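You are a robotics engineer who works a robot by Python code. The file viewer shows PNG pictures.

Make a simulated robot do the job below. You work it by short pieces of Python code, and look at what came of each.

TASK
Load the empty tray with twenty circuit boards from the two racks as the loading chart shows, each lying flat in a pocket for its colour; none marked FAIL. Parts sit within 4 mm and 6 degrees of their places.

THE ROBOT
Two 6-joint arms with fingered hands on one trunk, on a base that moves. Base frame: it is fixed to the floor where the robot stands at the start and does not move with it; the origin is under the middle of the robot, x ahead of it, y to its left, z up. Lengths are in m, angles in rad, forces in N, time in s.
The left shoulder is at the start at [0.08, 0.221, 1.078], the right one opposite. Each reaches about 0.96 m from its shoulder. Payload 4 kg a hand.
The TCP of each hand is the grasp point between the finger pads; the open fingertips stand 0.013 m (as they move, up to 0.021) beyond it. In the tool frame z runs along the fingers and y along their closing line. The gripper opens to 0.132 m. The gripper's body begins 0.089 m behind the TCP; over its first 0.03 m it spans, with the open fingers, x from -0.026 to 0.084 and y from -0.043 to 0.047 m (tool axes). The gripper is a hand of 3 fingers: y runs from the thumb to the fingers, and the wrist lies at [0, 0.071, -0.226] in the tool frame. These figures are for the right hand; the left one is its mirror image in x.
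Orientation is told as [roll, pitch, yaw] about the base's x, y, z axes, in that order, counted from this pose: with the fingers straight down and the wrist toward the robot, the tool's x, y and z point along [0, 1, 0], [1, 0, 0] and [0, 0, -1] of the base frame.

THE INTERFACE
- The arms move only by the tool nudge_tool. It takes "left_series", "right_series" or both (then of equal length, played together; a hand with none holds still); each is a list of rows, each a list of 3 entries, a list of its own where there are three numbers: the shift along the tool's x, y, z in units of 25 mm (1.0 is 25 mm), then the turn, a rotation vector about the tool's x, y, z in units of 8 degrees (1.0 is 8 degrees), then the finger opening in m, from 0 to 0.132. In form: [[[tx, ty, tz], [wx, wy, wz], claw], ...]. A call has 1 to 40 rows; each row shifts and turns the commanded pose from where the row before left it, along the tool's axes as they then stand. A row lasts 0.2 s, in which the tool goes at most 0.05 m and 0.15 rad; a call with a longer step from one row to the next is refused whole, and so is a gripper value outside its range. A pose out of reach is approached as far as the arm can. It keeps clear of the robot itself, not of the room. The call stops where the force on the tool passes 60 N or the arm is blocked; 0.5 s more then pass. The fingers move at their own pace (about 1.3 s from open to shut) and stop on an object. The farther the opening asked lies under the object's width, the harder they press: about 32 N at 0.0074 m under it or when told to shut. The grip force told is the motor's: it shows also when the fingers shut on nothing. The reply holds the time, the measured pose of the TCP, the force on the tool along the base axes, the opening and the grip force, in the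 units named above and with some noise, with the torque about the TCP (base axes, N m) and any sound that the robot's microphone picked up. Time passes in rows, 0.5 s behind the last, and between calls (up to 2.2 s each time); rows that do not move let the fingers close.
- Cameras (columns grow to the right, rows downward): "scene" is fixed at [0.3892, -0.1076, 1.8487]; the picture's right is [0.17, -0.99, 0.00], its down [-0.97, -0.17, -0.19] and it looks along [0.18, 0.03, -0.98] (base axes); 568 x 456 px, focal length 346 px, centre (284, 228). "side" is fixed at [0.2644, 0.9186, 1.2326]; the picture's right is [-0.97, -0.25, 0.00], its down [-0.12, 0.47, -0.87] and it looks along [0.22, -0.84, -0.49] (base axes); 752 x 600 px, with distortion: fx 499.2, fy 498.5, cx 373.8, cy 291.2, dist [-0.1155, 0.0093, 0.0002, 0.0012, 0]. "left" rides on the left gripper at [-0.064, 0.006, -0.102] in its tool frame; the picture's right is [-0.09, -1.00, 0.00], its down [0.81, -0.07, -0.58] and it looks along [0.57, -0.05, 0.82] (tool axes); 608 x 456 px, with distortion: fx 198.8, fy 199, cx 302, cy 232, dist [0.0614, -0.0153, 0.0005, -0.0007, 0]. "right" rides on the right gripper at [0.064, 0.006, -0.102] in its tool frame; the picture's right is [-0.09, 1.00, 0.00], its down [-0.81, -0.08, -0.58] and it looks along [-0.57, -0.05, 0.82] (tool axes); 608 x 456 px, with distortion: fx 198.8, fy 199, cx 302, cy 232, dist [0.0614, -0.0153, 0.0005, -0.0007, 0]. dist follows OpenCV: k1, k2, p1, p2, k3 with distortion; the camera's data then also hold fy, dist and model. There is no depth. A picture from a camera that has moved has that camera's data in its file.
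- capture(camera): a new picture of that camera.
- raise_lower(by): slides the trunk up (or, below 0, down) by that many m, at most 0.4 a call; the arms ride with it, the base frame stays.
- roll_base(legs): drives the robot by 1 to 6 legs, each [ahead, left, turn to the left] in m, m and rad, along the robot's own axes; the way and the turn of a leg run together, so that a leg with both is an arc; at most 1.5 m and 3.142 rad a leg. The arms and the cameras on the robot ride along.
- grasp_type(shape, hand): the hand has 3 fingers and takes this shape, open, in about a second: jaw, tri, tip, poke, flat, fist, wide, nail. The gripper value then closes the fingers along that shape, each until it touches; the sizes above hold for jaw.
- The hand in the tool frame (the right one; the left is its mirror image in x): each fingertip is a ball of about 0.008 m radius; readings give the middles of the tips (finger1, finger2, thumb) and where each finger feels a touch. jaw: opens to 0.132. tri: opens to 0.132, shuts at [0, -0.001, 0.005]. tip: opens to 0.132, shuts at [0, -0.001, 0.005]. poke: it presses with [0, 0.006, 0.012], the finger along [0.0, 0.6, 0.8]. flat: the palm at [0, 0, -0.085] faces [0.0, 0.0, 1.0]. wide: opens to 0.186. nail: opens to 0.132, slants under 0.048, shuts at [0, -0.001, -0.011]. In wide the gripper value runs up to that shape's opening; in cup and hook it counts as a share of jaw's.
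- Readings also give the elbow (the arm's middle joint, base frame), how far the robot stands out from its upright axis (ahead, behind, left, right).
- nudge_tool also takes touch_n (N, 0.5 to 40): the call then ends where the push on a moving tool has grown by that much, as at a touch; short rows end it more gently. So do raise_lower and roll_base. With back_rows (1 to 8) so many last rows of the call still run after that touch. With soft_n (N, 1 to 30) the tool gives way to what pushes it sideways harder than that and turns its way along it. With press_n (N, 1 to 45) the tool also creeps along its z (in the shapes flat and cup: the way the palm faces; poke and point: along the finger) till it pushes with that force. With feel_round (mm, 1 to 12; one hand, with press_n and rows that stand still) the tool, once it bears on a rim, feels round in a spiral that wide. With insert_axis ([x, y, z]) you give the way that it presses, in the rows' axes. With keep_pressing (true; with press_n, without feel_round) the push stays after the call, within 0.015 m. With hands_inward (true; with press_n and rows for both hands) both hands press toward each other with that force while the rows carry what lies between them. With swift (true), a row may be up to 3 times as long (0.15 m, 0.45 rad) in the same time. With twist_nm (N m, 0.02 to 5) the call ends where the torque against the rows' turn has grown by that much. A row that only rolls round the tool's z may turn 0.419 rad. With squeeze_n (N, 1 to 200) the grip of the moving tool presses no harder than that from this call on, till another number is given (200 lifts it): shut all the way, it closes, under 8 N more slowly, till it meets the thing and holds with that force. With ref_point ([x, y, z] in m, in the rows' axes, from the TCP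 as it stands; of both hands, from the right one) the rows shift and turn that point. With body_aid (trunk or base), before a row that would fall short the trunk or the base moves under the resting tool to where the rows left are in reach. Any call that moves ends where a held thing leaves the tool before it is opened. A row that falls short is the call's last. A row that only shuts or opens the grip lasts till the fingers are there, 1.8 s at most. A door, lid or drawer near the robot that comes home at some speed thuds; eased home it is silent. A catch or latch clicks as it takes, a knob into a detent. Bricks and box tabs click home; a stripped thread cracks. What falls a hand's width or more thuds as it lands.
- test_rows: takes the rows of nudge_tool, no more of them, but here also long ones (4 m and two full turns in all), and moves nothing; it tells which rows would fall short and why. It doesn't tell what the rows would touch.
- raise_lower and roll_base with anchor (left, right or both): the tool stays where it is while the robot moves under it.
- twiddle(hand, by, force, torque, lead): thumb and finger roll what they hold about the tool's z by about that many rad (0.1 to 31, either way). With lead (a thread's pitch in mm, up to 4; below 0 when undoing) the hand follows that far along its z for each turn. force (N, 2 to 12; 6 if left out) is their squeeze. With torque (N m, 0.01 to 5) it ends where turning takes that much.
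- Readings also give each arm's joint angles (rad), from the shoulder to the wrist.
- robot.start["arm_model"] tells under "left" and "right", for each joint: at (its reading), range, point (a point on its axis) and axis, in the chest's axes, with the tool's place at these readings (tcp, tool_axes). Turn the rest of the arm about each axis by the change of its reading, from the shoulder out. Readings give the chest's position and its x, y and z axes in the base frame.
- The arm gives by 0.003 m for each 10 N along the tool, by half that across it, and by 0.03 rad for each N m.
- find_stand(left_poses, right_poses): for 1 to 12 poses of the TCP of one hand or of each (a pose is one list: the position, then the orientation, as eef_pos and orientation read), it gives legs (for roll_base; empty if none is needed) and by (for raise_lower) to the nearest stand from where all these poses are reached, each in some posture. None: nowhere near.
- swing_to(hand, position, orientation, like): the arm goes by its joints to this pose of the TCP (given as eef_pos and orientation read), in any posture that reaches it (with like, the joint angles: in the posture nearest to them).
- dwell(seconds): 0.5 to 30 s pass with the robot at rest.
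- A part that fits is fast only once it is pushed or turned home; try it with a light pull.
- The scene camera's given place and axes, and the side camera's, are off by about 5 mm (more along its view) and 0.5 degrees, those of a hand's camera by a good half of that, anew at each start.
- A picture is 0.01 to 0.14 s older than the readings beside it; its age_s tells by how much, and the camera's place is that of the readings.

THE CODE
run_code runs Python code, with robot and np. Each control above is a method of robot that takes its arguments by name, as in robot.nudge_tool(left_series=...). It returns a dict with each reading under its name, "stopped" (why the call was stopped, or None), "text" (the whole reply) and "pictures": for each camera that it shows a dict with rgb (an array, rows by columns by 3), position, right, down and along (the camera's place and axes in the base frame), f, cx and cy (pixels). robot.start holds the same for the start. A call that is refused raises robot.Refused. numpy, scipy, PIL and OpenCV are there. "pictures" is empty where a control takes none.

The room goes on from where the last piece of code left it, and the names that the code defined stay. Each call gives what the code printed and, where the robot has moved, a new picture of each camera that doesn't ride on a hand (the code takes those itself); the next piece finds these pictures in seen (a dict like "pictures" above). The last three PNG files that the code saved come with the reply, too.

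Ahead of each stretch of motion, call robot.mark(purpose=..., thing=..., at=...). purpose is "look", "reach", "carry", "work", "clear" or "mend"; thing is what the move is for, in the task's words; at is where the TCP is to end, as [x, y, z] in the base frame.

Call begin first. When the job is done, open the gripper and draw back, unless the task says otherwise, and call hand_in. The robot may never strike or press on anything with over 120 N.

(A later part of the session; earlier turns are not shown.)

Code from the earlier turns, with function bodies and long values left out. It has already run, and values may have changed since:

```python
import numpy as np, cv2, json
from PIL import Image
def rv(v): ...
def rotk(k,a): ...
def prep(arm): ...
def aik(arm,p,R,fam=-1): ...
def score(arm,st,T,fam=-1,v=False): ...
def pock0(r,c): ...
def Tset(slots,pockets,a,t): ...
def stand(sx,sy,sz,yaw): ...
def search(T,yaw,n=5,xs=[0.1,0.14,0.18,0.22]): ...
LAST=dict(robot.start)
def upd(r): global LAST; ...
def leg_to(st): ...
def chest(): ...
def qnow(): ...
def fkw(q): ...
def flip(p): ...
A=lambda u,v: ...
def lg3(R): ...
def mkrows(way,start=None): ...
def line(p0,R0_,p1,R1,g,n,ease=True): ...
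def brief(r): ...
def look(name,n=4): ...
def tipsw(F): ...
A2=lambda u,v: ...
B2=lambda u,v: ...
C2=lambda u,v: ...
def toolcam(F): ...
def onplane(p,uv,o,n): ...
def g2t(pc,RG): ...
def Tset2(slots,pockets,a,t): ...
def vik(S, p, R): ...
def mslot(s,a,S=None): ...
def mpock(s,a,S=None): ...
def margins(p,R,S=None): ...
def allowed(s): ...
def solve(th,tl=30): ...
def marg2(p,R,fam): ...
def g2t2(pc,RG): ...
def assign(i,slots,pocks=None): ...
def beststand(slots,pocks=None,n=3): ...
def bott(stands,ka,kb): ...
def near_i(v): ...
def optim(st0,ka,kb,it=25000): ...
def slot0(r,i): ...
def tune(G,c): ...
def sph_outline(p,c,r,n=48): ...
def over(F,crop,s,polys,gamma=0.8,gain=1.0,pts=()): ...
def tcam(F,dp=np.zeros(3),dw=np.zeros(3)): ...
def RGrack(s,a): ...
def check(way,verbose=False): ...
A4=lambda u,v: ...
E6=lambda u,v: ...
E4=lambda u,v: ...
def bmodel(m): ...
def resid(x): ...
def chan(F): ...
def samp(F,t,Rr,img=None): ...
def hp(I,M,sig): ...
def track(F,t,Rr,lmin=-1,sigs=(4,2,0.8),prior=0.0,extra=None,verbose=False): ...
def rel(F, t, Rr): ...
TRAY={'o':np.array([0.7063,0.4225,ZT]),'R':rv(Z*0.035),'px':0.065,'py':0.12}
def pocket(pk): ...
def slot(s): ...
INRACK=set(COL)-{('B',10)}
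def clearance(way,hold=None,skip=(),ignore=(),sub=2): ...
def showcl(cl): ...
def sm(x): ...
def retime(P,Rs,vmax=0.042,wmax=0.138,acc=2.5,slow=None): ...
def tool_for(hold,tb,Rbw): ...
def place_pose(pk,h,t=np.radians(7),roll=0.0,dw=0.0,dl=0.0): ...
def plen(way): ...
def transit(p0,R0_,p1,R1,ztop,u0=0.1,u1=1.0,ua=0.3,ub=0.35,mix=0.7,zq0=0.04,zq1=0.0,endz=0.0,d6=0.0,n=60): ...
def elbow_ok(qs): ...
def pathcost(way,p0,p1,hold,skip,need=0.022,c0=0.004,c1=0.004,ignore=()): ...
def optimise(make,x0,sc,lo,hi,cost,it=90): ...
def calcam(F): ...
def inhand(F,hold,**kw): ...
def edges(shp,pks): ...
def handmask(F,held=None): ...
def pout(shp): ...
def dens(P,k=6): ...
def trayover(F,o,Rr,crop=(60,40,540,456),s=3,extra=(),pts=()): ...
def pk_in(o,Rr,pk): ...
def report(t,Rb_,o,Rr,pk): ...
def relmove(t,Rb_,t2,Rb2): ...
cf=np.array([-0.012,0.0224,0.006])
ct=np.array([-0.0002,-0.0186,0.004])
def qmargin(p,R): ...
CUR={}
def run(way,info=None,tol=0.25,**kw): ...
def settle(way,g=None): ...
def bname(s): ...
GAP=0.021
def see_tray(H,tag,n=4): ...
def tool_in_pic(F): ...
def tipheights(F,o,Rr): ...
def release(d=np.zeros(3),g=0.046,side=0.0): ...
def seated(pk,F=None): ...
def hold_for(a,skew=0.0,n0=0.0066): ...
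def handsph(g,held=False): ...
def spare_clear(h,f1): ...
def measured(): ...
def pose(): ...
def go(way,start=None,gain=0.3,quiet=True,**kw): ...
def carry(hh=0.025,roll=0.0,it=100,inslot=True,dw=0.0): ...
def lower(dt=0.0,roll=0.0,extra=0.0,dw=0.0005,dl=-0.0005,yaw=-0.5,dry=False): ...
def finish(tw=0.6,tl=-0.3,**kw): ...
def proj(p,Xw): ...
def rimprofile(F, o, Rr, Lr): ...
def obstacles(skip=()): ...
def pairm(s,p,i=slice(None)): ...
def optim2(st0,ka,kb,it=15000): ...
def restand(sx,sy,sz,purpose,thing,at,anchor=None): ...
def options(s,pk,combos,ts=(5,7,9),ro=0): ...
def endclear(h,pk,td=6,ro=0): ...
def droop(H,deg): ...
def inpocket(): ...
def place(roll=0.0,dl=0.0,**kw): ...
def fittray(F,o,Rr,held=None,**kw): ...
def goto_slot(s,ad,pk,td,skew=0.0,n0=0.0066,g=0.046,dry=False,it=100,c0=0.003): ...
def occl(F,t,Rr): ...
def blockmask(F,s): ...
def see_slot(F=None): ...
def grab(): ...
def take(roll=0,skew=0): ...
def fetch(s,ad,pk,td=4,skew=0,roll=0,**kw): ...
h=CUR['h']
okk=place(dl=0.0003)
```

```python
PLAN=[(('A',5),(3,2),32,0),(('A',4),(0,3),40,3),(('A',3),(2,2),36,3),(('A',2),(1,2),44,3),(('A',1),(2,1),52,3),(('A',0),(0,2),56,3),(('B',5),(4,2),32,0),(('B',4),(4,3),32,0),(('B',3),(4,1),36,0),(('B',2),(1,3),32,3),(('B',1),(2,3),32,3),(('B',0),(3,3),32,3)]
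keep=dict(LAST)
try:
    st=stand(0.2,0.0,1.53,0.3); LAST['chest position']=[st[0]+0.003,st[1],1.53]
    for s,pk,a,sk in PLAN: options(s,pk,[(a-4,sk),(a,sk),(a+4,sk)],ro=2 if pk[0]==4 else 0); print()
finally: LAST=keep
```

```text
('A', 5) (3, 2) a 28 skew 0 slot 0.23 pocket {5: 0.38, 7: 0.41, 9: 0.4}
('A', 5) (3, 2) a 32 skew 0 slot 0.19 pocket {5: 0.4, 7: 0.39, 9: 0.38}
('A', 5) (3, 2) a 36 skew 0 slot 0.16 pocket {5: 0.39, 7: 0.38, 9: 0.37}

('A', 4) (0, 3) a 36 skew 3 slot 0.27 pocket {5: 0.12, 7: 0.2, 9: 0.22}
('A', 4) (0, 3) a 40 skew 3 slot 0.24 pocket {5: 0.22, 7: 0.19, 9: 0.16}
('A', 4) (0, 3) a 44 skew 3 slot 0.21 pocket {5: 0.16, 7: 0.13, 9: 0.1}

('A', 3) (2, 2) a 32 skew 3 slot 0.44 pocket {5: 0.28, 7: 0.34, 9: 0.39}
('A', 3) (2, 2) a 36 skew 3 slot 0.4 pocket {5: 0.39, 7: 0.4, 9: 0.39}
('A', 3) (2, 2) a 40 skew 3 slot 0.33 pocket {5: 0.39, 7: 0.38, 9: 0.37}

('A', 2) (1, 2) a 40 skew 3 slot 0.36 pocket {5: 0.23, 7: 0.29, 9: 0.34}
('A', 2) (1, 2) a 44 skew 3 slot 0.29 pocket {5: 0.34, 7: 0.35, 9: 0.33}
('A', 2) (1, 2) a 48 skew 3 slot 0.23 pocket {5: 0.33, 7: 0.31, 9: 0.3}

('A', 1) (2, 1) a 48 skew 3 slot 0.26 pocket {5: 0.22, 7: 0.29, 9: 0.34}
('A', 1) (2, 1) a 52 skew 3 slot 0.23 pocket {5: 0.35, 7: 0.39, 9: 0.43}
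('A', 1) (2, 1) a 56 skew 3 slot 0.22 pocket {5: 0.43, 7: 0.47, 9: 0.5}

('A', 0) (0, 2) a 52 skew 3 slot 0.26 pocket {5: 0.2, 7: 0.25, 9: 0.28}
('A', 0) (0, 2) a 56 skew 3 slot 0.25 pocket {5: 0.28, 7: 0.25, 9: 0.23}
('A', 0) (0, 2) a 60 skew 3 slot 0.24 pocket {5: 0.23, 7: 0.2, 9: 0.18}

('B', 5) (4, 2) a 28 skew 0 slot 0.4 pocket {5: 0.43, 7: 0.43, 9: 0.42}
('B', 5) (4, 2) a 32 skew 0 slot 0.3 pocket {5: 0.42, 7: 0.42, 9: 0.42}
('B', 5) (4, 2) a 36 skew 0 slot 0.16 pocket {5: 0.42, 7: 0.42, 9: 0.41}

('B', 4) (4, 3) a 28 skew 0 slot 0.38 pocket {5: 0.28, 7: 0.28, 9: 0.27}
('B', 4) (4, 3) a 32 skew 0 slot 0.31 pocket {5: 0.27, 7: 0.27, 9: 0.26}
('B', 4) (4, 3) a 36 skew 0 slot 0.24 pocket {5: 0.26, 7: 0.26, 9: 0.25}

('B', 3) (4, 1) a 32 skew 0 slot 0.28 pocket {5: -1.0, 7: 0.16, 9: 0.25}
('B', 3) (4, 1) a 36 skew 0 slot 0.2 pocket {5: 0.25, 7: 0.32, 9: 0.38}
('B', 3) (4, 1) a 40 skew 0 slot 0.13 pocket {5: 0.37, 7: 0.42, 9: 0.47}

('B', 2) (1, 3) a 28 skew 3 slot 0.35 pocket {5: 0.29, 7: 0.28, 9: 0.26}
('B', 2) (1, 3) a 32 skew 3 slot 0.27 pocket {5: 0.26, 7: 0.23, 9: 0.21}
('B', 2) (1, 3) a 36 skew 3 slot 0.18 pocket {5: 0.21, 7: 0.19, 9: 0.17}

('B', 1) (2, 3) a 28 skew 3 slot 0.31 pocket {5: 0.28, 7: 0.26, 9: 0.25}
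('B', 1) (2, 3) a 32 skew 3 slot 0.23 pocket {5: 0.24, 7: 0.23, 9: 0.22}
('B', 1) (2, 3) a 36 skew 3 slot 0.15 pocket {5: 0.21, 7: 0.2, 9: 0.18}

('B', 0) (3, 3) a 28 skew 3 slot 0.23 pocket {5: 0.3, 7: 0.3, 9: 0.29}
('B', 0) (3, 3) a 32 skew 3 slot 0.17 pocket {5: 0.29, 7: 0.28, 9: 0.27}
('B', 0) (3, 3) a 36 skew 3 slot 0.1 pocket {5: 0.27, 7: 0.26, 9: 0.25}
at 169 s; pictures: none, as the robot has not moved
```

```python
s=('A',5); at=tool_for(hold_for(np.radians(32),0.0),*slot(s))[0].round(4).tolist()
restand(0.2,0.0,1.53,'reach',bname(s),at)
print(LAST['text'])
way,info=goto_slot(s,32,(3,2),5,skew=0,dry=True); print(info); print(np.array([w[0] for w in way]).round(3))
```

```text
None [0.6443, 0.4207, 1.0475] [0.1616, 0.7831, 1.0004]
None [0.6857, 0.3186, 1.0476] [0.2023, 0.6809, 1.0001] [0.0586, 0.1883, 0.296] [0.0613, 0.1925, 1.528] [-0.536  0.761  0.74  -0.836 -1.438 -2.765]
time: 173.5
left_eef_pos: [0.2023, 0.6809, 1.0001]
left_orientation: [0.373, -0.338, 0.235]
left_contact_force: [-1.3, -0.4, 0.8]
left_ft_torque: [-0.03, 0.0, 0.01]
left_finger_gap: 0.1319
left_gripper_force: 0.1
left_shape: jaw
left_fingertips: [[-0.0118, 0.0742, 0.0044], [0.0125, 0.0735, 0.0048], [-0.0001, -0.0749, 0.0044]]
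left_joint angles: [0.581, -0.401, 0.0, 2.243, -0.496, -1.937, -0.614]
left_elbow: [0.001, 0.3392, 1.1687]
right_eef_pos: [0.6857, 0.3186, 1.0476]
right_orientation: [0.772, -0.21, -2.958]
right_contact_force: [0.4, -0.4, -0.2]
right_ft_torque: [0.02, 0.03, -0.02]
right_finger_gap: 0.0456
right_gripper_force: 0.1
right_shape: tip
right_fingertips: [[0.0119, 0.0299, 0.0055], [-0.0118, 0.0313, 0.0047], [-0.0002, -0.0325, 0.0046]]
right_joint angles: [-0.536, 0.761, 0.0, 0.74, -0.836, -1.438, -2.765]
right_elbow: [0.3928, 0.2139, 1.2846]
trunk travel left (down, up): [-0.781, 0.059]
robot x, y, heading: [0.0586, 0.1883, 0.296]
stands out: [0.715, 0.29, 0.449, 0.316]
chest position: [0.0613, 0.1925, 1.528]
chest axes: [[0.9557, 0.2943, -0.002], [-0.2943, 0.9557, -0.0022], [0.0012, 0.0027, 1.0]]
plan [0.925 0.055 0.422 0.12  0.034 0.125 0.189 1.   ] {'pen': 0.0, 'm': 0.252, 'dq': 0.17, 'elb': 0.13, 'n': 17, 'len': 0.534, 'cl': '174 168 163 159 154 145 137 130 122 114 95 77 58 35 13 5 6'}
{'pen': 0.0, 'm': 0.252, 'dq': 0.17, 'elb': 0.13, 'n': 17, 'len': 0.534, 'cl': '174 168 163 159 154 145 137 130 122 114 95 77 58 35 13 5 6'}
[[ 0.684  0.306  1.041]
 [ 0.681  0.282  1.033]
 [ 0.676  0.252  1.024]
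 [ 0.672  0.221  1.016]
 [ 0.667  0.19   1.007]
 [ 0.662  0.159  0.999]
 [ 0.657  0.128  0.991]
 [ 0.652  0.096  0.983]
 [ 0.646  0.063  0.975]
 [ 0.641  0.028  0.967]
 [ 0.635 -0.007  0.959]
 [ 0.628 -0.043  0.95 ]
 [ 0.622 -0.08   0.94 ]
 [ 0.615 -0.118  0.929]
 [ 0.608 -0.156  0.914]
 [ 0.603 -0.184  0.899]
 [ 0.602 -0.187  0.884]]
at 174 s; pictures: scene, side
```

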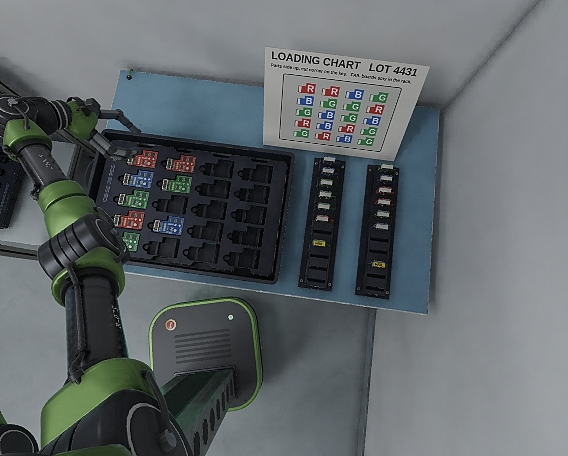

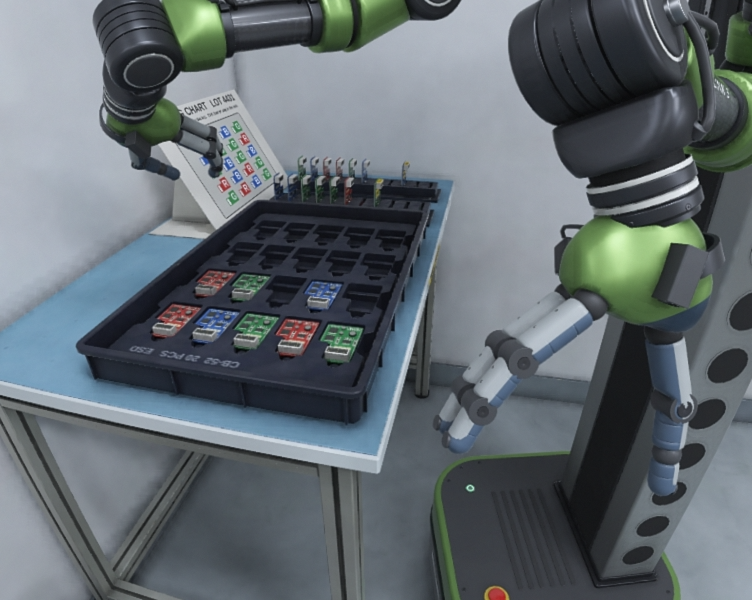

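```python
F=look('t3',4); o,Rr,inf=fittray(F,TRAY['o'],TRAY['R'],(np.array([0,0,5.0]),np.eye(3)))
print(TRAY['o'],o, calcam(F)['position']-F['position'])
Image.fromarray(trayover(F,o,Rr,(100,80,520,456),2)).save('c.png')
```

```text
tray fit: n 0 inl nan med nan o [nan nan nan] rot deg [0.01 0.33 1.9 ] 
[0.7066 0.4224 0.8374] [nan nan nan] [-0.0001  0.0019 -0.0011]
at 174 s; pictures: c.png
```

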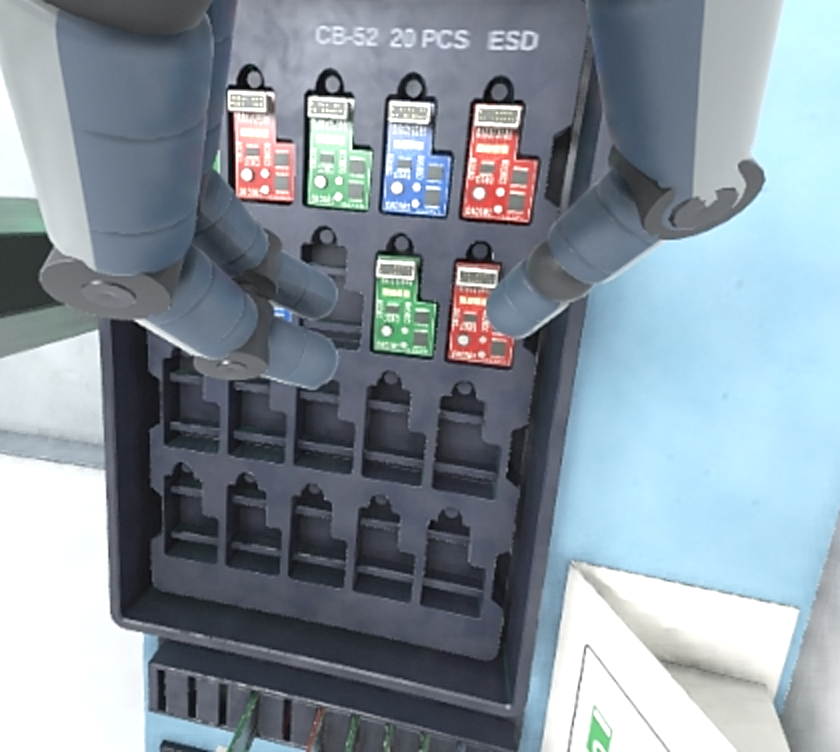

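```python
Fc=calcam(F); Image.fromarray(trayover(Fc,TRAY['o'],TRAY['R'],(150,90,420,400),3)).save('c.png')
```

```text
at 174 s; pictures: c.png
```

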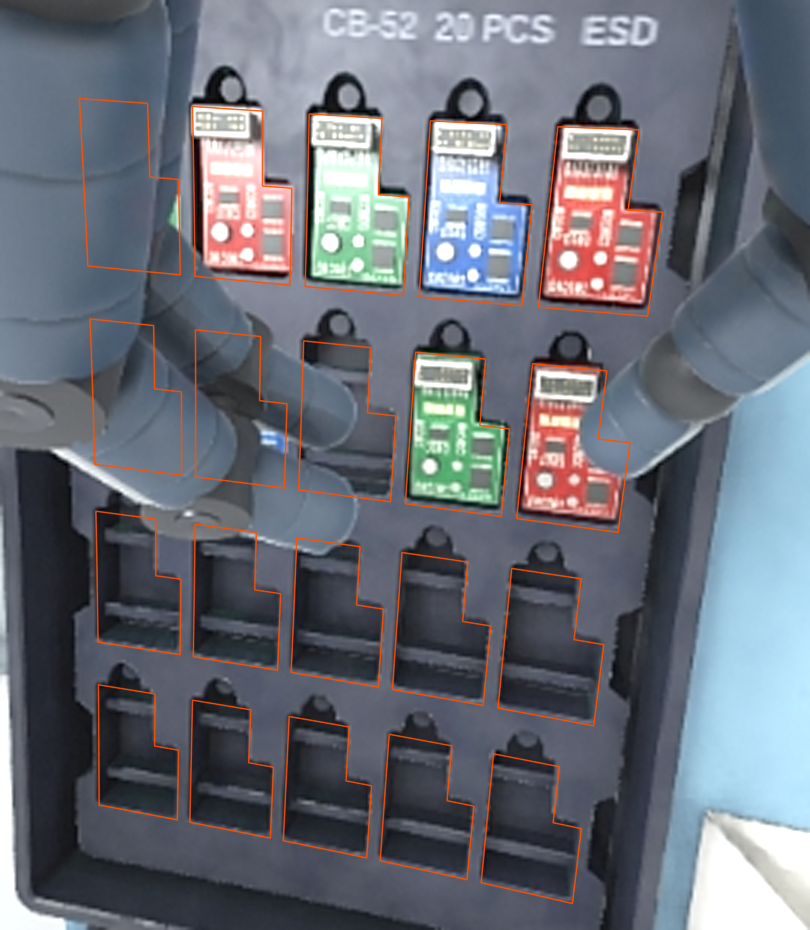

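```python
F=goto_slot(('A',5),32,(3,2),5,skew=0)
```

```text
plan [ 0.93   0.04   0.406  0.106  0.    -0.1    0.268  1.   ] {'pen': 0.0, 'm': 0.243, 'dq': 0.19, 'elb': 0.131, 'n': 17, 'len': 0.532, 'cl': '172 166 160 155 145 135 127 119 112 94 80 64 50 27 13 5 6'}
t 178.3  F [-0.6, -0.5, 0.1] gap 0.0459 grip 0.1 tips y [0.0307, 0.0313, -0.0325] err mm [-0.3 -0.2 -1. ] mrad [0. 5. 2.] q [ 0.78 -0.21  1.63 -0.45 -0.51 -1.88]
slot ('A', 5) cc 0.96 board off nominal mm [ 0.7 -0.1 -0.4] | board rel. to grip W,L,N mm [-0.4  0.1 -0.1] deg [0.3 0.2 0.1]
at 178 s; pictures: scene, side, a.png
```

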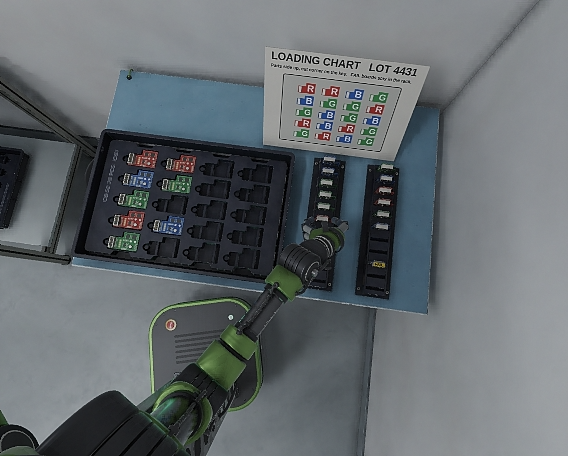

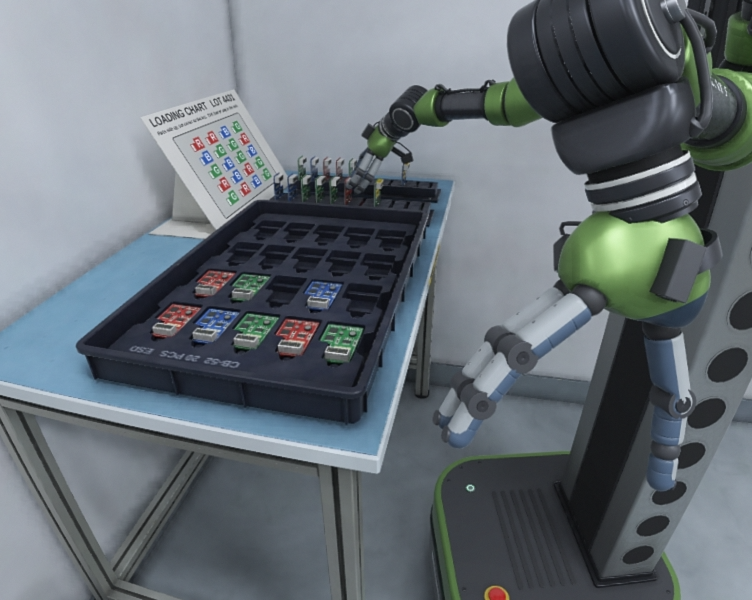

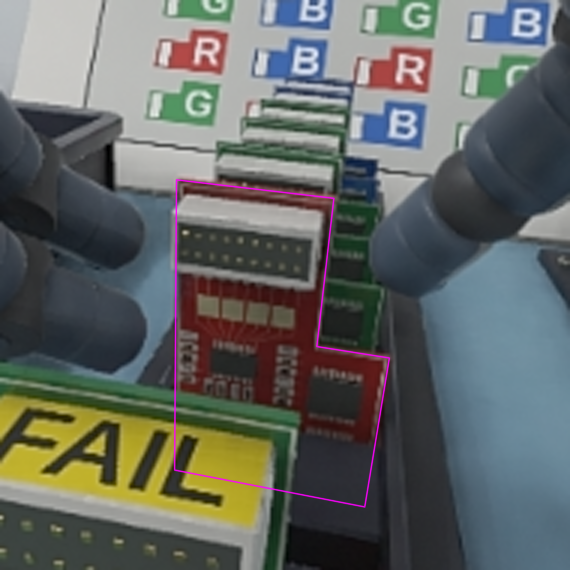

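```python
def grab():
    h,hb=CUR['h'],CUR['hb']; assert CUR['cc']>0.75
    p,R=pose(); d=R@(hb[0]-h[0]); w=R@lg3(hb[1]@h[1].T)
    assert np.linalg.norm(d)<0.0055 and np.linalg.norm(w)<0.05
    w=w*(np.linalg.norm(w)>0.02); R2=rv(w)@R; p2=p+d+R@h[0]-R2@h[0]
    r=go([(p+(p2-p)*0.7,R2,0.040),(p2,R2,0.034),(p2,R2,0.029),(p2,R2,GAP)],squeeze_n=15)
    F=look('c%s%d'%CUR['s'],3); blockmask(F,CUR['s']); H,t,Rb_,cc=inhand(F,h,lmin=-0.046,prior=3.0 if 'block' in F else 0.5); CUR.update(H=H,cc=cc); INRACK.discard(CUR['s'])
    tp=((np.array([cf,ct])-H[0])@H[1]*1000); tc=r.get('right_touch') or [0,None,None]
    lo,hi=(1.0,12.0) if ('block' in F and F['block'][150:340,220:410].mean()>0.1) else (2.5,9.8)
    print('grip tips',tp.round(1).tolist(),'touch',tc,'limits',lo,hi)
    return cc>0.7 and r['right_gripper_force']>4 and tc[0] is None and tc[1] is not None and tc[2] is not None and (tp[:,2]>lo).all() and (tp[:,2]<hi).all() and (abs(tp[:,1])<4).all()
take(0,0)
```

```text
t 180.3  F [0.0, 0.1, 0.1] gap 0.0251 grip 15.1 tips y [0.0104, 0.0239, -0.0168] err mm [-0.5 -0.8 -0.9] mrad [0. 4. 2.] q [ 0.78 -0.21  1.63 -0.45 -0.51 -1.88]
in hand: cc 0.95 shift mm [-1.5  0.7  0.2] turn deg [0.7 0.1 1.3] tips [[-21.3, 0.7, 7.4], [21.0, 0.3, 7.4]]
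grip tips [[-19.9, -0.5, 6.4], [22.8, -1.5, 6.5]] touch [None, [-0.0099, 0.0193, 0.005], [-0.0018, -0.0109, 0.0027]] limits 1.0 12.0
plan [ 0.97   0.114  0.407  0.357  0.345 -0.002  0.168] {'pen': 0.0, 'm': 0.366, 'dq': 0.15, 'elb': 0.125, 'n': 19, 'len': 0.432, 'cl': '20 17 17 20 26 25 24 23 22 23 33 35 31 28 25 21 17 13 9'}
t 186.0  F [0.7, 0.2, 0.0] gap 0.0229 grip 10.0 tips y [0.0121, 0.0217, -0.0184] err mm [-0.8 -0.2  0.9] mrad [ 6. -2. -5.] q [-0.63  0.21  1.06 -0.92 -1.44 -2.61]
in hand: cc 0.93 shift mm [-0.7  0.2 -0.6] turn deg [-1.2  0.4 -1.3] tips [[-20.3, 0.8, 7.8], [21.7, 0.2, 8.4]]
tray fit: n 342 inl 0.85 med 0.23 o [0.7089 0.4217 0.8374] rot deg [0.09 0.23 1.87] 
board vs pocket: origin mm [-2.9  0.4 24.4] tilt/roll/yaw deg [ 9.7  0.2 -1.4] corners [[-20.1, 11.0, 24.6], [14.9, 10.1, 24.5], [13.9, -27.3, 18.0], [30.9, -27.7, 18.0], [29.7, -74.0, 10.0], [-22.2, -72.8, 10.3]]
at 186 s; pictures: scene, side, b.png
```

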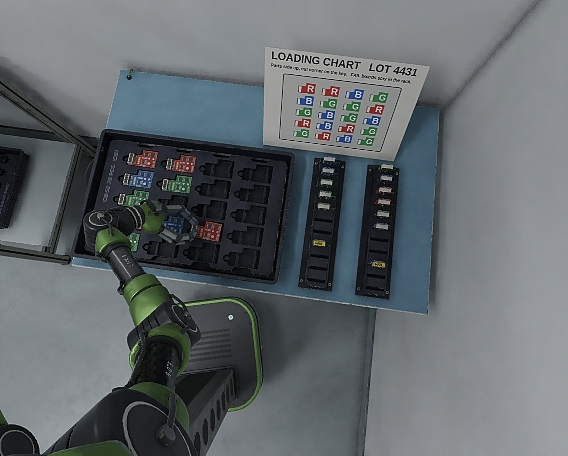

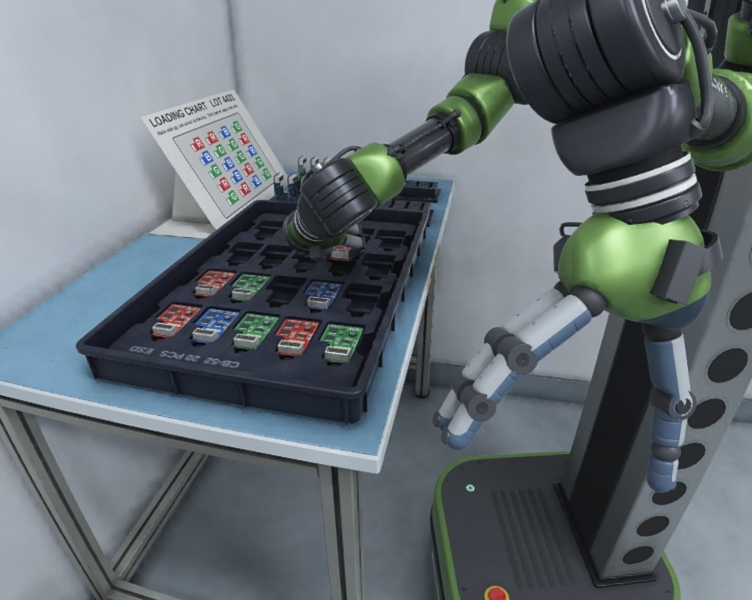

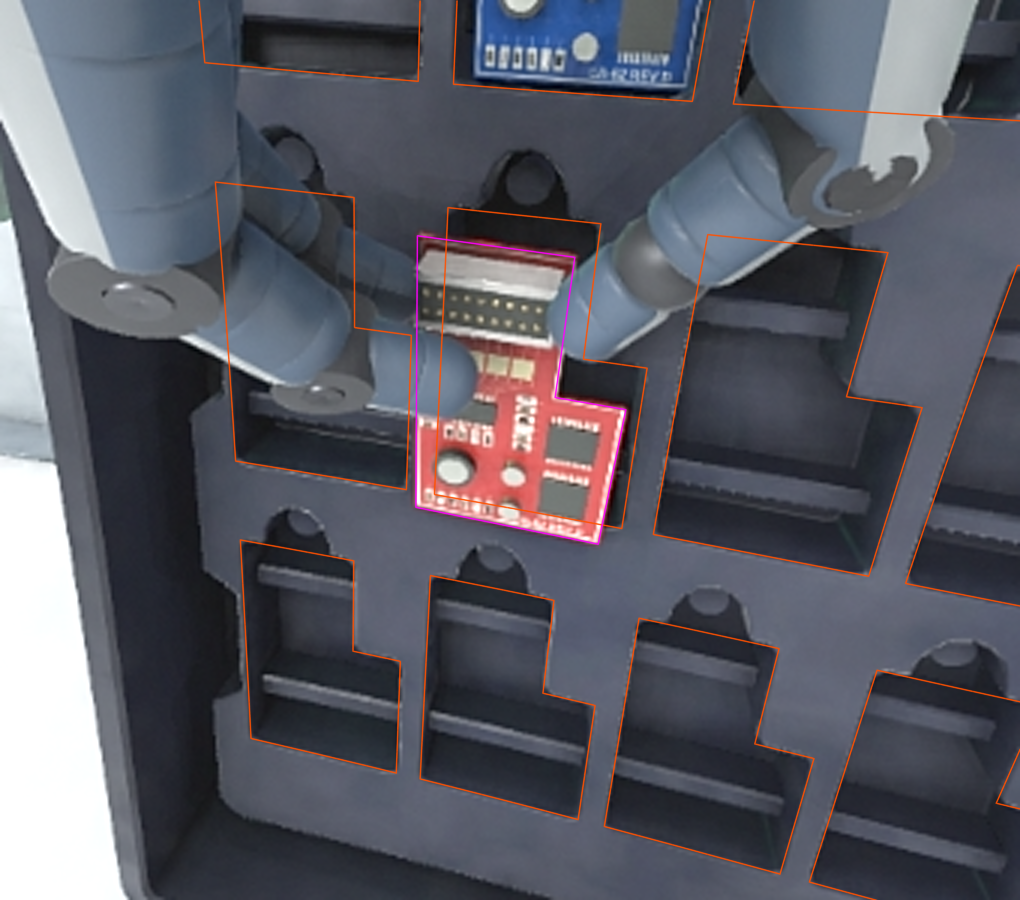

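```python
okk=place(dl=0.0005); print(okk)
```

```text
move mm [  3.4   0.7 -21.7] turn [ 0.  -0.3  0.7] final h 2.6 tilt 6.5
t 187.6  F [0.3, 0.7, 0.4] gap 0.0228 grip 7.6 tips y [0.014, 0.0229, -0.0184] err mm [-0.9  0.1  0.3] mrad [-4. -2. -1.] q [-0.63  0.24  0.93 -0.94 -1.37 -2.54]
in hand: cc 0.93 shift mm [-0.1 -0.9 -0.3] turn deg [-3.3 -0.2  0.3] tips [[-21.3, 0.5, 8.5], [21.8, 0.5, 8.7]]
tray fit: n 348 inl 0.85 med 0.23 o [0.7083 0.422  0.837 ] rot deg [-0.    0.26  1.93] 
board vs pocket: origin mm [ 0.5 -0.9  2.3] tilt/roll/yaw deg [ 6.  -0.3 -0.2] corners [[-17.0, 9.3, 1.7], [18.0, 9.1, 1.9], [17.9, -28.7, -2.1], [34.9, -28.8, -2.0], [34.7, -75.5, -7.0], [-17.3, -75.3, -7.2]]
gaps mm [2.9 2.6 1.9 2.  1.9 2.1 3.  3.2 1.7]
t 189.6  F [-0.1, -1.3, -0.3] gap 0.0455 grip 0.1 tips y [0.0295, 0.0314, -0.0323] err mm [-0.3 -0.9  1.4] mrad [-2. -1. -2.] q [-0.63  0.22  0.99 -0.93 -1.4  -2.57]
tray fit: n 363 inl 0.84 med 0.21 o [0.7088 0.4211 0.8378] rot deg [-0.04  0.2   1.85] 
board vs pocket: origin mm [-0.  -0.9 -4.6] tilt/roll/yaw deg [ 0.1 -0.3  1.2] corners [[-17.7, 8.7, -6.3], [17.2, 9.4, -6.1], [18.1, -28.6, -6.2], [35.1, -28.2, -6.1], [36.1, -75.2, -6.2], [-15.9, -76.3, -6.4]]
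SEATED (3, 2) cc 0.95
True
at 190 s; pictures: scene, side, c.png
```

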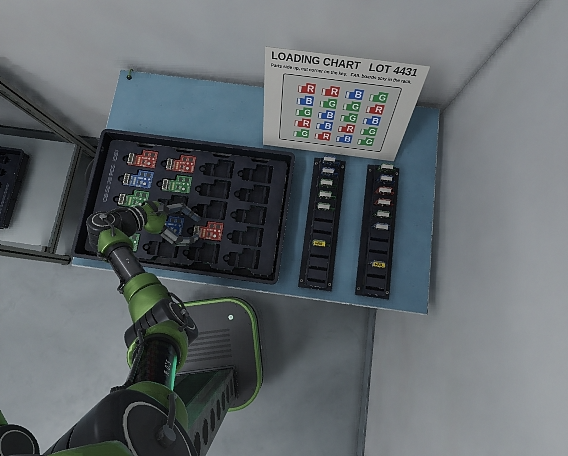

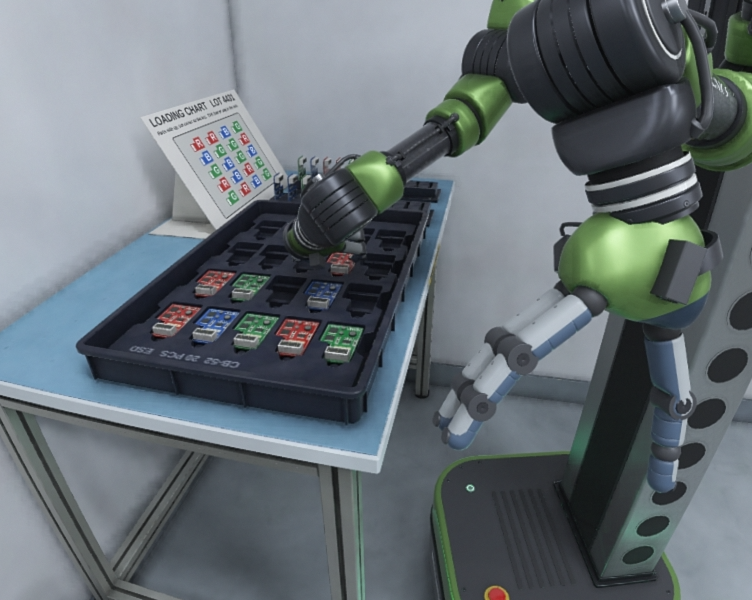

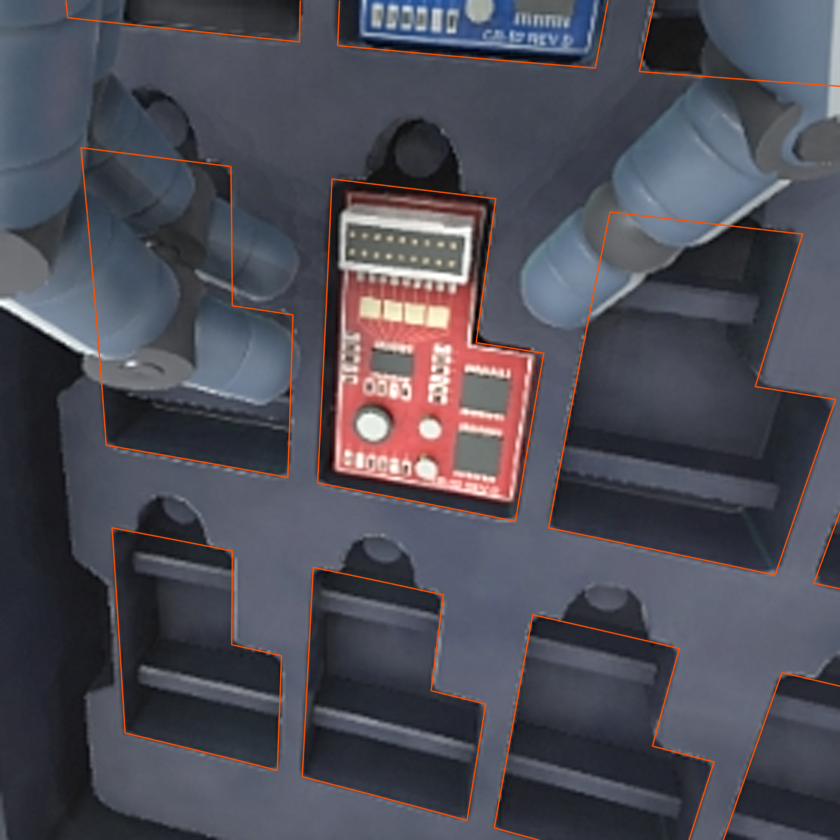

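```python
TRAY['o']=TRAY['o']+np.array([0.0016,-0.0005,0])
s,pk=('A',4),(0,3)
options(s,pk,[(36,3),(40,3),(40,0),(44,3)])
for a_,sk in ((40,3),(40,0)): print(a_,sk,endclear(hold_for(np.radians(a_),np.radians(sk)),pk,6,0))
print([(o[3],o[0].round(3),o[2].round(3)) for o in obstacles(()) if not isinstance(o[3],tuple)][:16])
```

```text
('A', 4) (0, 3) a 36 skew 3 slot 0.28 pocket {5: 0.09, 7: 0.18, 9: 0.22}
('A', 4) (0, 3) a 40 skew 3 slot 0.25 pocket {5: 0.22, 7: 0.19, 9: 0.16}
('A', 4) (0, 3) a 40 skew 0 slot 0.25 pocket {5: 0.17, 7: 0.13, 9: 0.1}
('A', 4) (0, 3) a 44 skew 3 slot 0.21 pocket {5: 0.15, 7: 0.12, 9: 0.1}
40 3 [(11.7, (32, 'rim far')), (12.8, (32, 'rim far'))]
40 0 [(8.8, (32, 'rim far')), (9.8, (32, 'rim far'))]
[('rackA', array([ 0.614, -0.192,  0.817]), array([0.207, 0.033, 0.019])), ('rackB', array([ 0.621, -0.361,  0.817]), array([0.207, 0.033, 0.019])), ('insert', array([0.597, 0.215, 0.817]), array([0.2 , 0.3 , 0.02])), ('rim near', array([0.402, 0.208, 0.83 ]), array([0.005, 0.3  , 0.033])), ('rim far', array([0.792, 0.221, 0.83 ]), array([0.005, 0.3  , 0.033])), ('rim left', array([0.587, 0.509, 0.83 ]), array([0.2  , 0.006, 0.033])), ('rim right', array([ 0.607, -0.08 ,  0.83 ]), array([0.2  , 0.007, 0.033])), ('table', array([0.708, 0.015, 0.78 ]), array([0.35 , 0.535, 0.02 ])), ('chart', array([ 0.927, -0.167,  0.929]), array([0.016, 0.215, 0.155])), ('wall', array([ 0.25 , -0.635,  1.   ]), array([1.25, 0.05, 1.  ]))]
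at 190 s; pictures: none, as the robot has not moved
```

```python
fetch(('A',4),40,(0,3),td=4,skew=3)
```

```text
plan [ 0.929  0.052  0.5    0.121  0.    -0.069  0.273  1.   ] {'pen': 0.0, 'm': 0.318, 'dq': 0.18, 'elb': 0.134, 'n': 18, 'len': 0.387, 'cl': '14 17 24 30 34 37 41 45 49 40 37 31 30 22 15 9 5 6'}
t 194.3  F [0.4, -0.4, -0.2] gap 0.0464 grip 0.0 tips y [0.0311, 0.0314, -0.0324] err mm [-0.2 -0.2 -0.5] mrad [ 0. -0. -2.] q [ 0.73 -0.17  1.52 -0.77 -0.4  -1.43]
slot ('A', 4) cc 0.96 board off nominal mm [0.5 1.4 0. ] | board rel. to grip W,L,N mm [0.1 0.8 0.3] deg [0.2 0.4 0. ]
t 196.2  F [1.0, -0.9, 0.3] gap 0.0258 grip 15.3 tips y [0.0097, 0.0227, -0.0171] err mm [ 1.6  0.  -0.7] mrad [-1.  1.  0.] q [ 0.73 -0.17  1.52 -0.77 -0.4  -1.44]
in hand: cc 0.94 shift mm [-0.7  0.5  1.8] turn deg [ 0.5 -0.2  1. ] tips [[-20.8, -0.1, 4.7], [20.7, -0.1, 7.5]]
grip tips [[-20.6, -0.5, 3.8], [22.1, -1.2, 5.9]] touch [None, [-0.0102, 0.0187, 0.005], [-0.0013, -0.0115, 0.0029]] limits 2.5 9.8
plan [ 0.985  0.035  0.297  0.424  0.113 -0.1    0.   ] {'pen': 0.0, 'm': 0.17, 'dq': 0.2, 'elb': 0.138, 'n': 18, 'len': 0.357, 'cl': '19 16 13 15 22 23 25 27 33 40 40 36 30 27 24 27 16 10'}
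t 200.9  F [0.3, -0.1, 0.8] gap 0.0215 grip 3.3 tips y [0.0148, 0.0222, -0.0204] err mm [-0.1  3.   0.6] mrad [ 4. -1. -1.] q [-0.14  0.44  0.76 -0.94 -0.94 -2.78]
in hand: cc 0.95 shift mm [ 0.2 -0.8 -0.1] turn deg [-2.   0.7 -0.8] tips [[-21.5, 0.4, 6.5], [22.8, 0.5, 7.9]]
tray fit: n 162 inl 0.87 med 0.20 o [0.708  0.4233 0.8379] rot deg [-0.06  0.11  1.9 ] 
board vs pocket: origin mm [ 0.2  0.2 24.3] tilt/roll/yaw deg [ 7.8  0.6 -0.8] corners [[-17.2, 10.5, 24.2], [17.8, 10.1, 23.8], [17.3, -27.6, 18.7], [34.3, -27.8, 18.5], [33.6, -74.4, 12.1], [-18.4, -73.7, 12.7]]
at 201 s; pictures: scene, side, a.png, b.png
```

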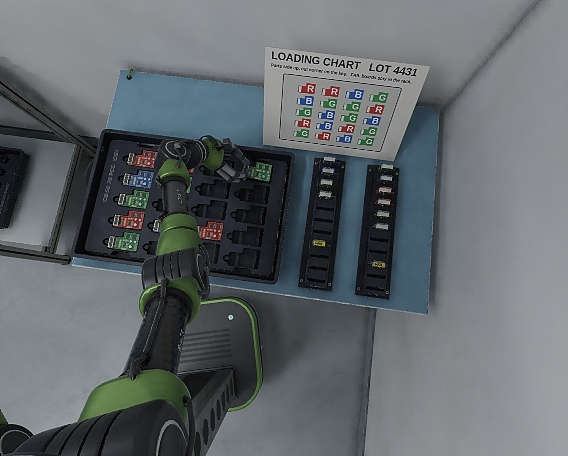

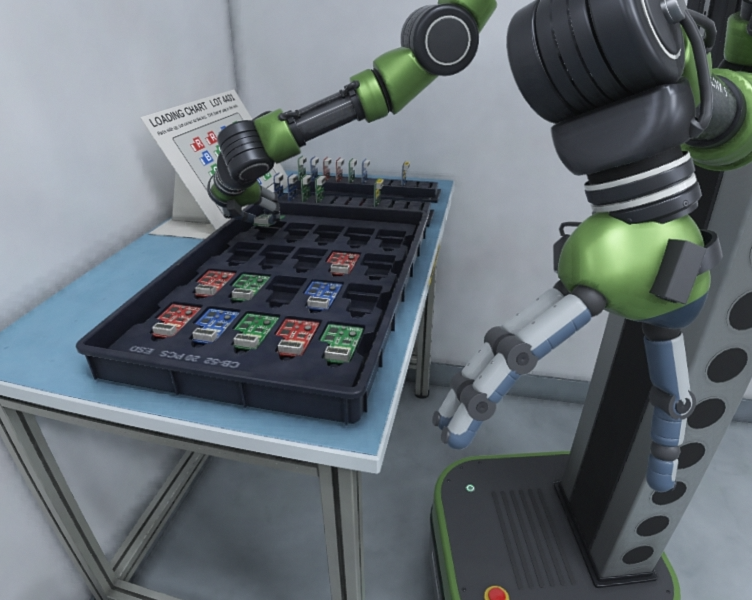

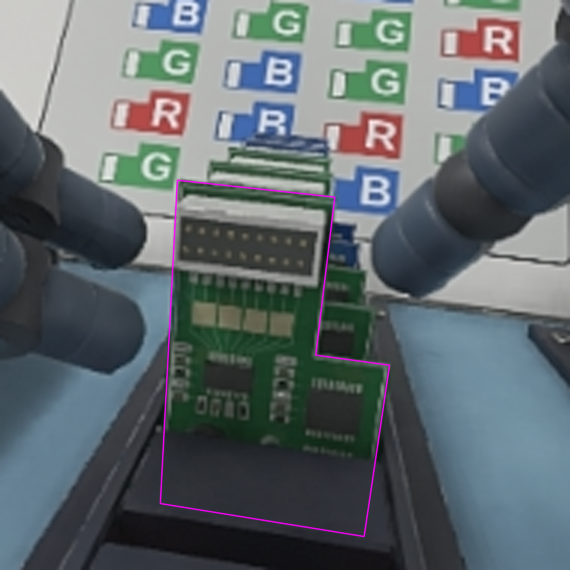

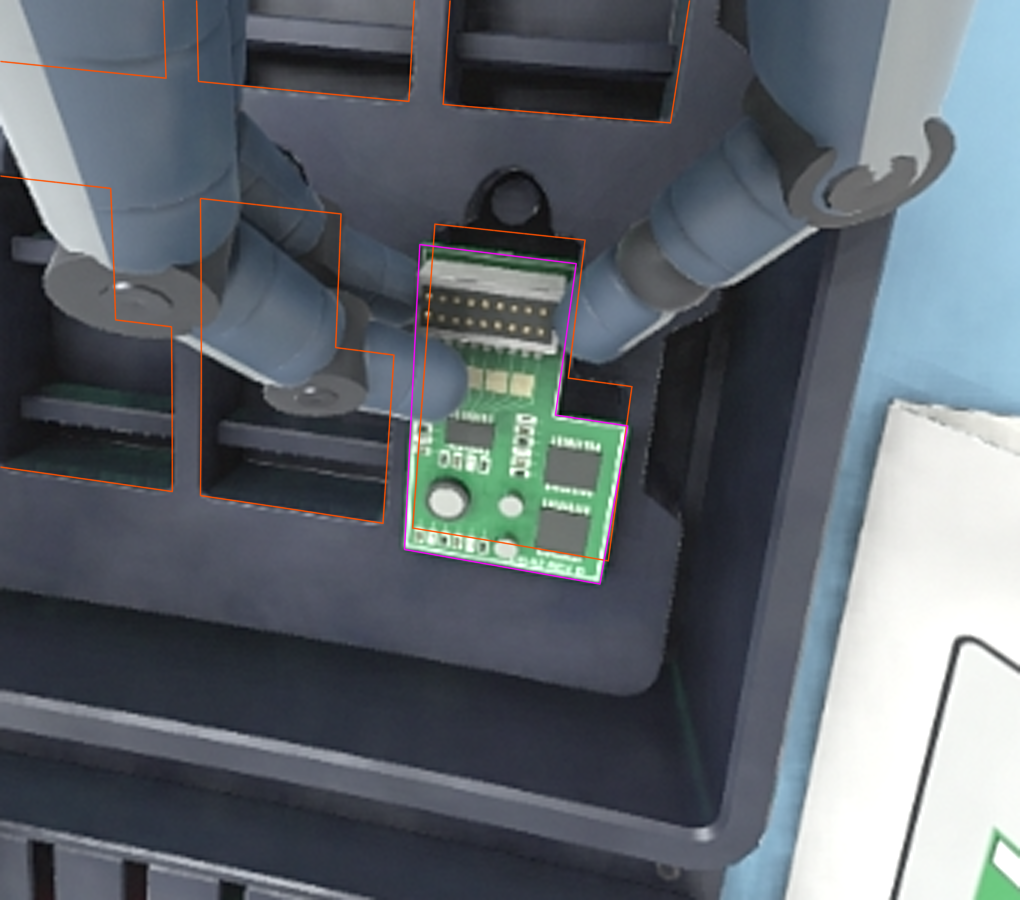

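```python
okk=place(dl=0.0); print(okk)
```

```text
move mm [  0.3  -0.2 -20.3] turn [ 0.  -0.7  0.1] final h 3.9 tilt 7.8
t 202.6  F [-0.3, -0.1, 0.1] gap 0.0217 grip 10.3 tips y [0.0145, 0.0222, -0.0199] err mm [ 0.   0.2 -1.2] mrad [3. 2. 6.] q [-0.14  0.49  0.61 -1.02 -0.87 -2.67]
in hand: cc 0.93 shift mm [-0.1  0.2  0.2] turn deg [-0.3 -0.9  0.5] tips [[-21.2, 0.4, 6.6], [22.5, 0.6, 7.6]]
tray fit: n 171 inl 0.85 med 0.17 o [0.7072 0.4227 0.8372] rot deg [-0.22  0.23  1.98] 
board vs pocket: origin mm [ 0.3 -1.7  3.7] tilt/roll/yaw deg [ 7.7 -0.8  0.1] corners [[-17.2, 8.4, 3.2], [17.8, 8.5, 3.7], [17.9, -29.2, -1.4], [34.9, -29.2, -1.1], [35.1, -75.7, -7.4], [-16.9, -75.8, -8.1]]
gaps mm [2.7 3.  2.1 2.  1.9 1.7 3.8 3.7 1.4]
t 204.7  F [0.2, 0.2, 0.1] gap 0.0457 grip 0.1 tips y [0.0307, 0.031, -0.0321] err mm [ 1.7 -0.2 -0.9] mrad [3. 2. 6.] q [-0.14  0.46  0.69 -0.98 -0.9  -2.73]
tray fit: n 187 inl 0.86 med 0.20 o [0.7075 0.4223 0.8366] rot deg [-0.1   0.2   1.94] 
board vs pocket: origin mm [ 0.9 -0.1 -4.9] tilt/roll/yaw deg [ 0.1 -0.1  1.5] corners [[-16.8, 9.4, -6.5], [18.2, 10.3, -6.4], [19.2, -27.7, -6.5], [36.2, -27.2, -6.4], [37.4, -74.2, -6.5], [-14.6, -75.6, -6.6]]
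SEATED (0, 3) cc 0.94
True
at 205 s; pictures: scene, side, c.png
```

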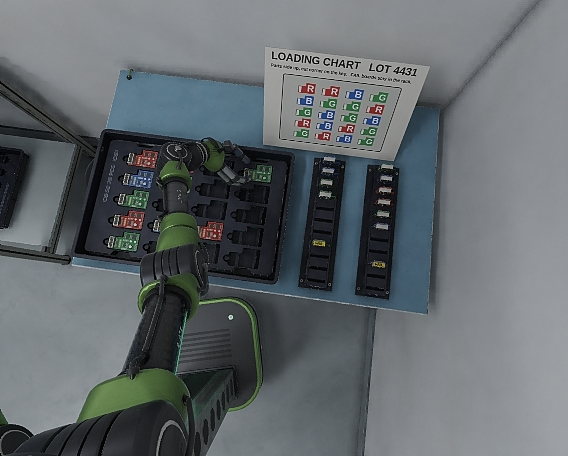

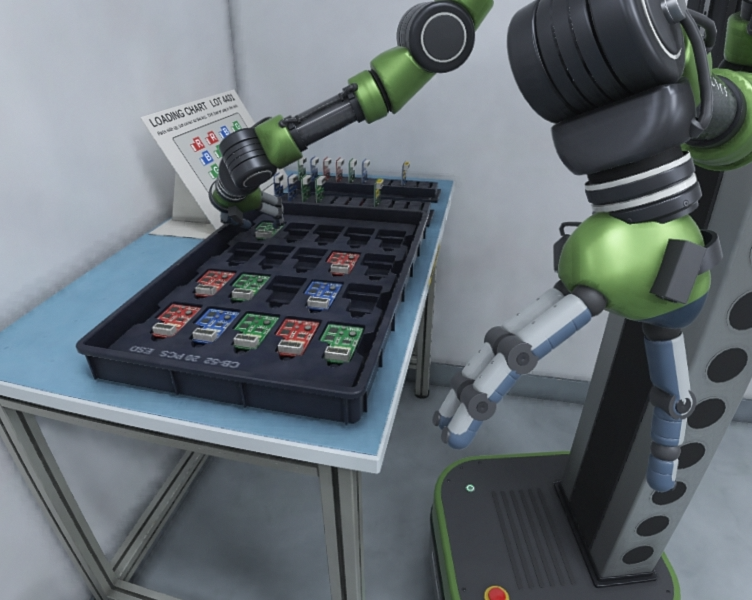

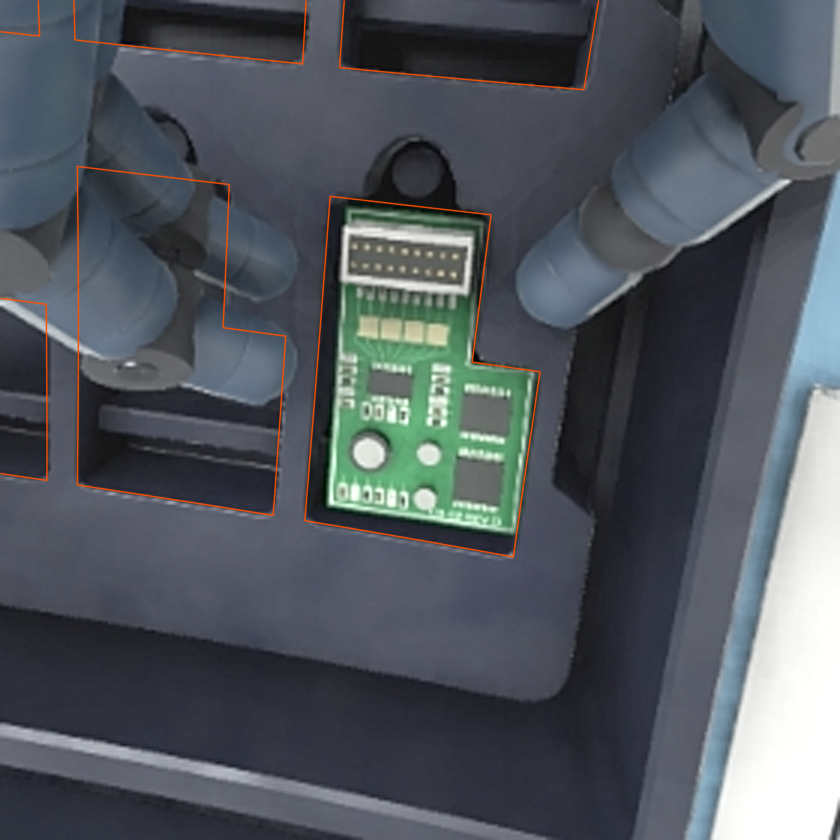

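```python
fetch(('A',3),36,(2,2),td=5,skew=2)
```

```text
plan [ 0.917  0.081  0.391  0.25   0.453 -0.1    0.665  1.   ] {'pen': 0.0, 'm': 0.26, 'dq': 0.14, 'elb': 0.185, 'n': 17, 'len': 0.268, 'cl': '19 22 29 33 37 34 31 27 27 28 27 20 20 15 8 6 6'}
t 208.8  F [0.1, -0.2, 0.3] gap 0.046 grip 0.2 tips y [0.0307, 0.031, -0.0321] err mm [-0.9 -2.2  0.1] mrad [0. 0. 2.] q [ 0.68 -0.07  1.46 -0.68 -0.5  -1.55]
slot ('A', 3) cc 0.95 board off nominal mm [1.8 0.7 2. ] | board rel. to grip W,L,N mm [-1.7 -0.9 -0.5] deg [ 0.1  0.1 -0. ]
t 210.6  F [-0.1, -0.9, 1.0] gap 0.0249 grip 14.9 tips y [0.0104, 0.0227, -0.018] err mm [ 0.9 -0.2  0.9] mrad [0. 0. 3.] q [ 0.68 -0.07  1.46 -0.69 -0.5  -1.54]
in hand: cc 0.95 shift mm [-0.5  0.1  0.4] turn deg [ 0.4 -0.4  1. ] tips [[-21.1, 0.8, 6.1], [21.5, 0.6, 8.3]]
grip tips [[-20.8, 0.0, 5.5], [21.9, -0.7, 6.8]] touch [None, [-0.0103, 0.0175, 0.005], [-0.0021, -0.0123, 0.0034]] limits 2.5 9.8
plan [ 0.967  0.062  0.264  0.389  0.368 -0.078  0.157] {'pen': 0.0, 'm': 0.35, 'dq': 0.17, 'elb': 0.179, 'n': 19, 'len': 0.437, 'cl': '19 16 17 19 25 23 23 24 27 29 33 43 40 36 32 27 21 15 9'}
t 216.3  F [-0.5, -0.1, -0.9] gap 0.022 grip 5.6 tips y [0.0123, 0.0212, -0.0201] err mm [-0.7  0.9 -0.3] mrad [-2.  2. -3.] q [-0.51  0.31  0.93 -0.93 -1.29 -2.62]
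in hand: cc 0.95 shift mm [ 0.4 -0.7 -0.6] turn deg [-1.4  0.1 -0.4] tips [[-20.7, 1.1, 7.3], [22.2, 0.4, 7.7]]
tray fit: n 352 inl 0.84 med 0.20 o [0.708  0.4222 0.8372] rot deg [0.01 0.15 1.9 ] 
board vs pocket: origin mm [ 0.1 -2.  22.8] tilt/roll/yaw deg [ 9.   0.1 -0.5] corners [[-17.3, 8.3, 22.8], [17.7, 8.0, 22.8], [17.4, -29.5, 16.8], [34.4, -29.7, 16.8], [34.0, -76.1, 9.5], [-18.0, -75.7, 9.6]]
at 216 s; pictures: scene, side, a.png, b.png
```

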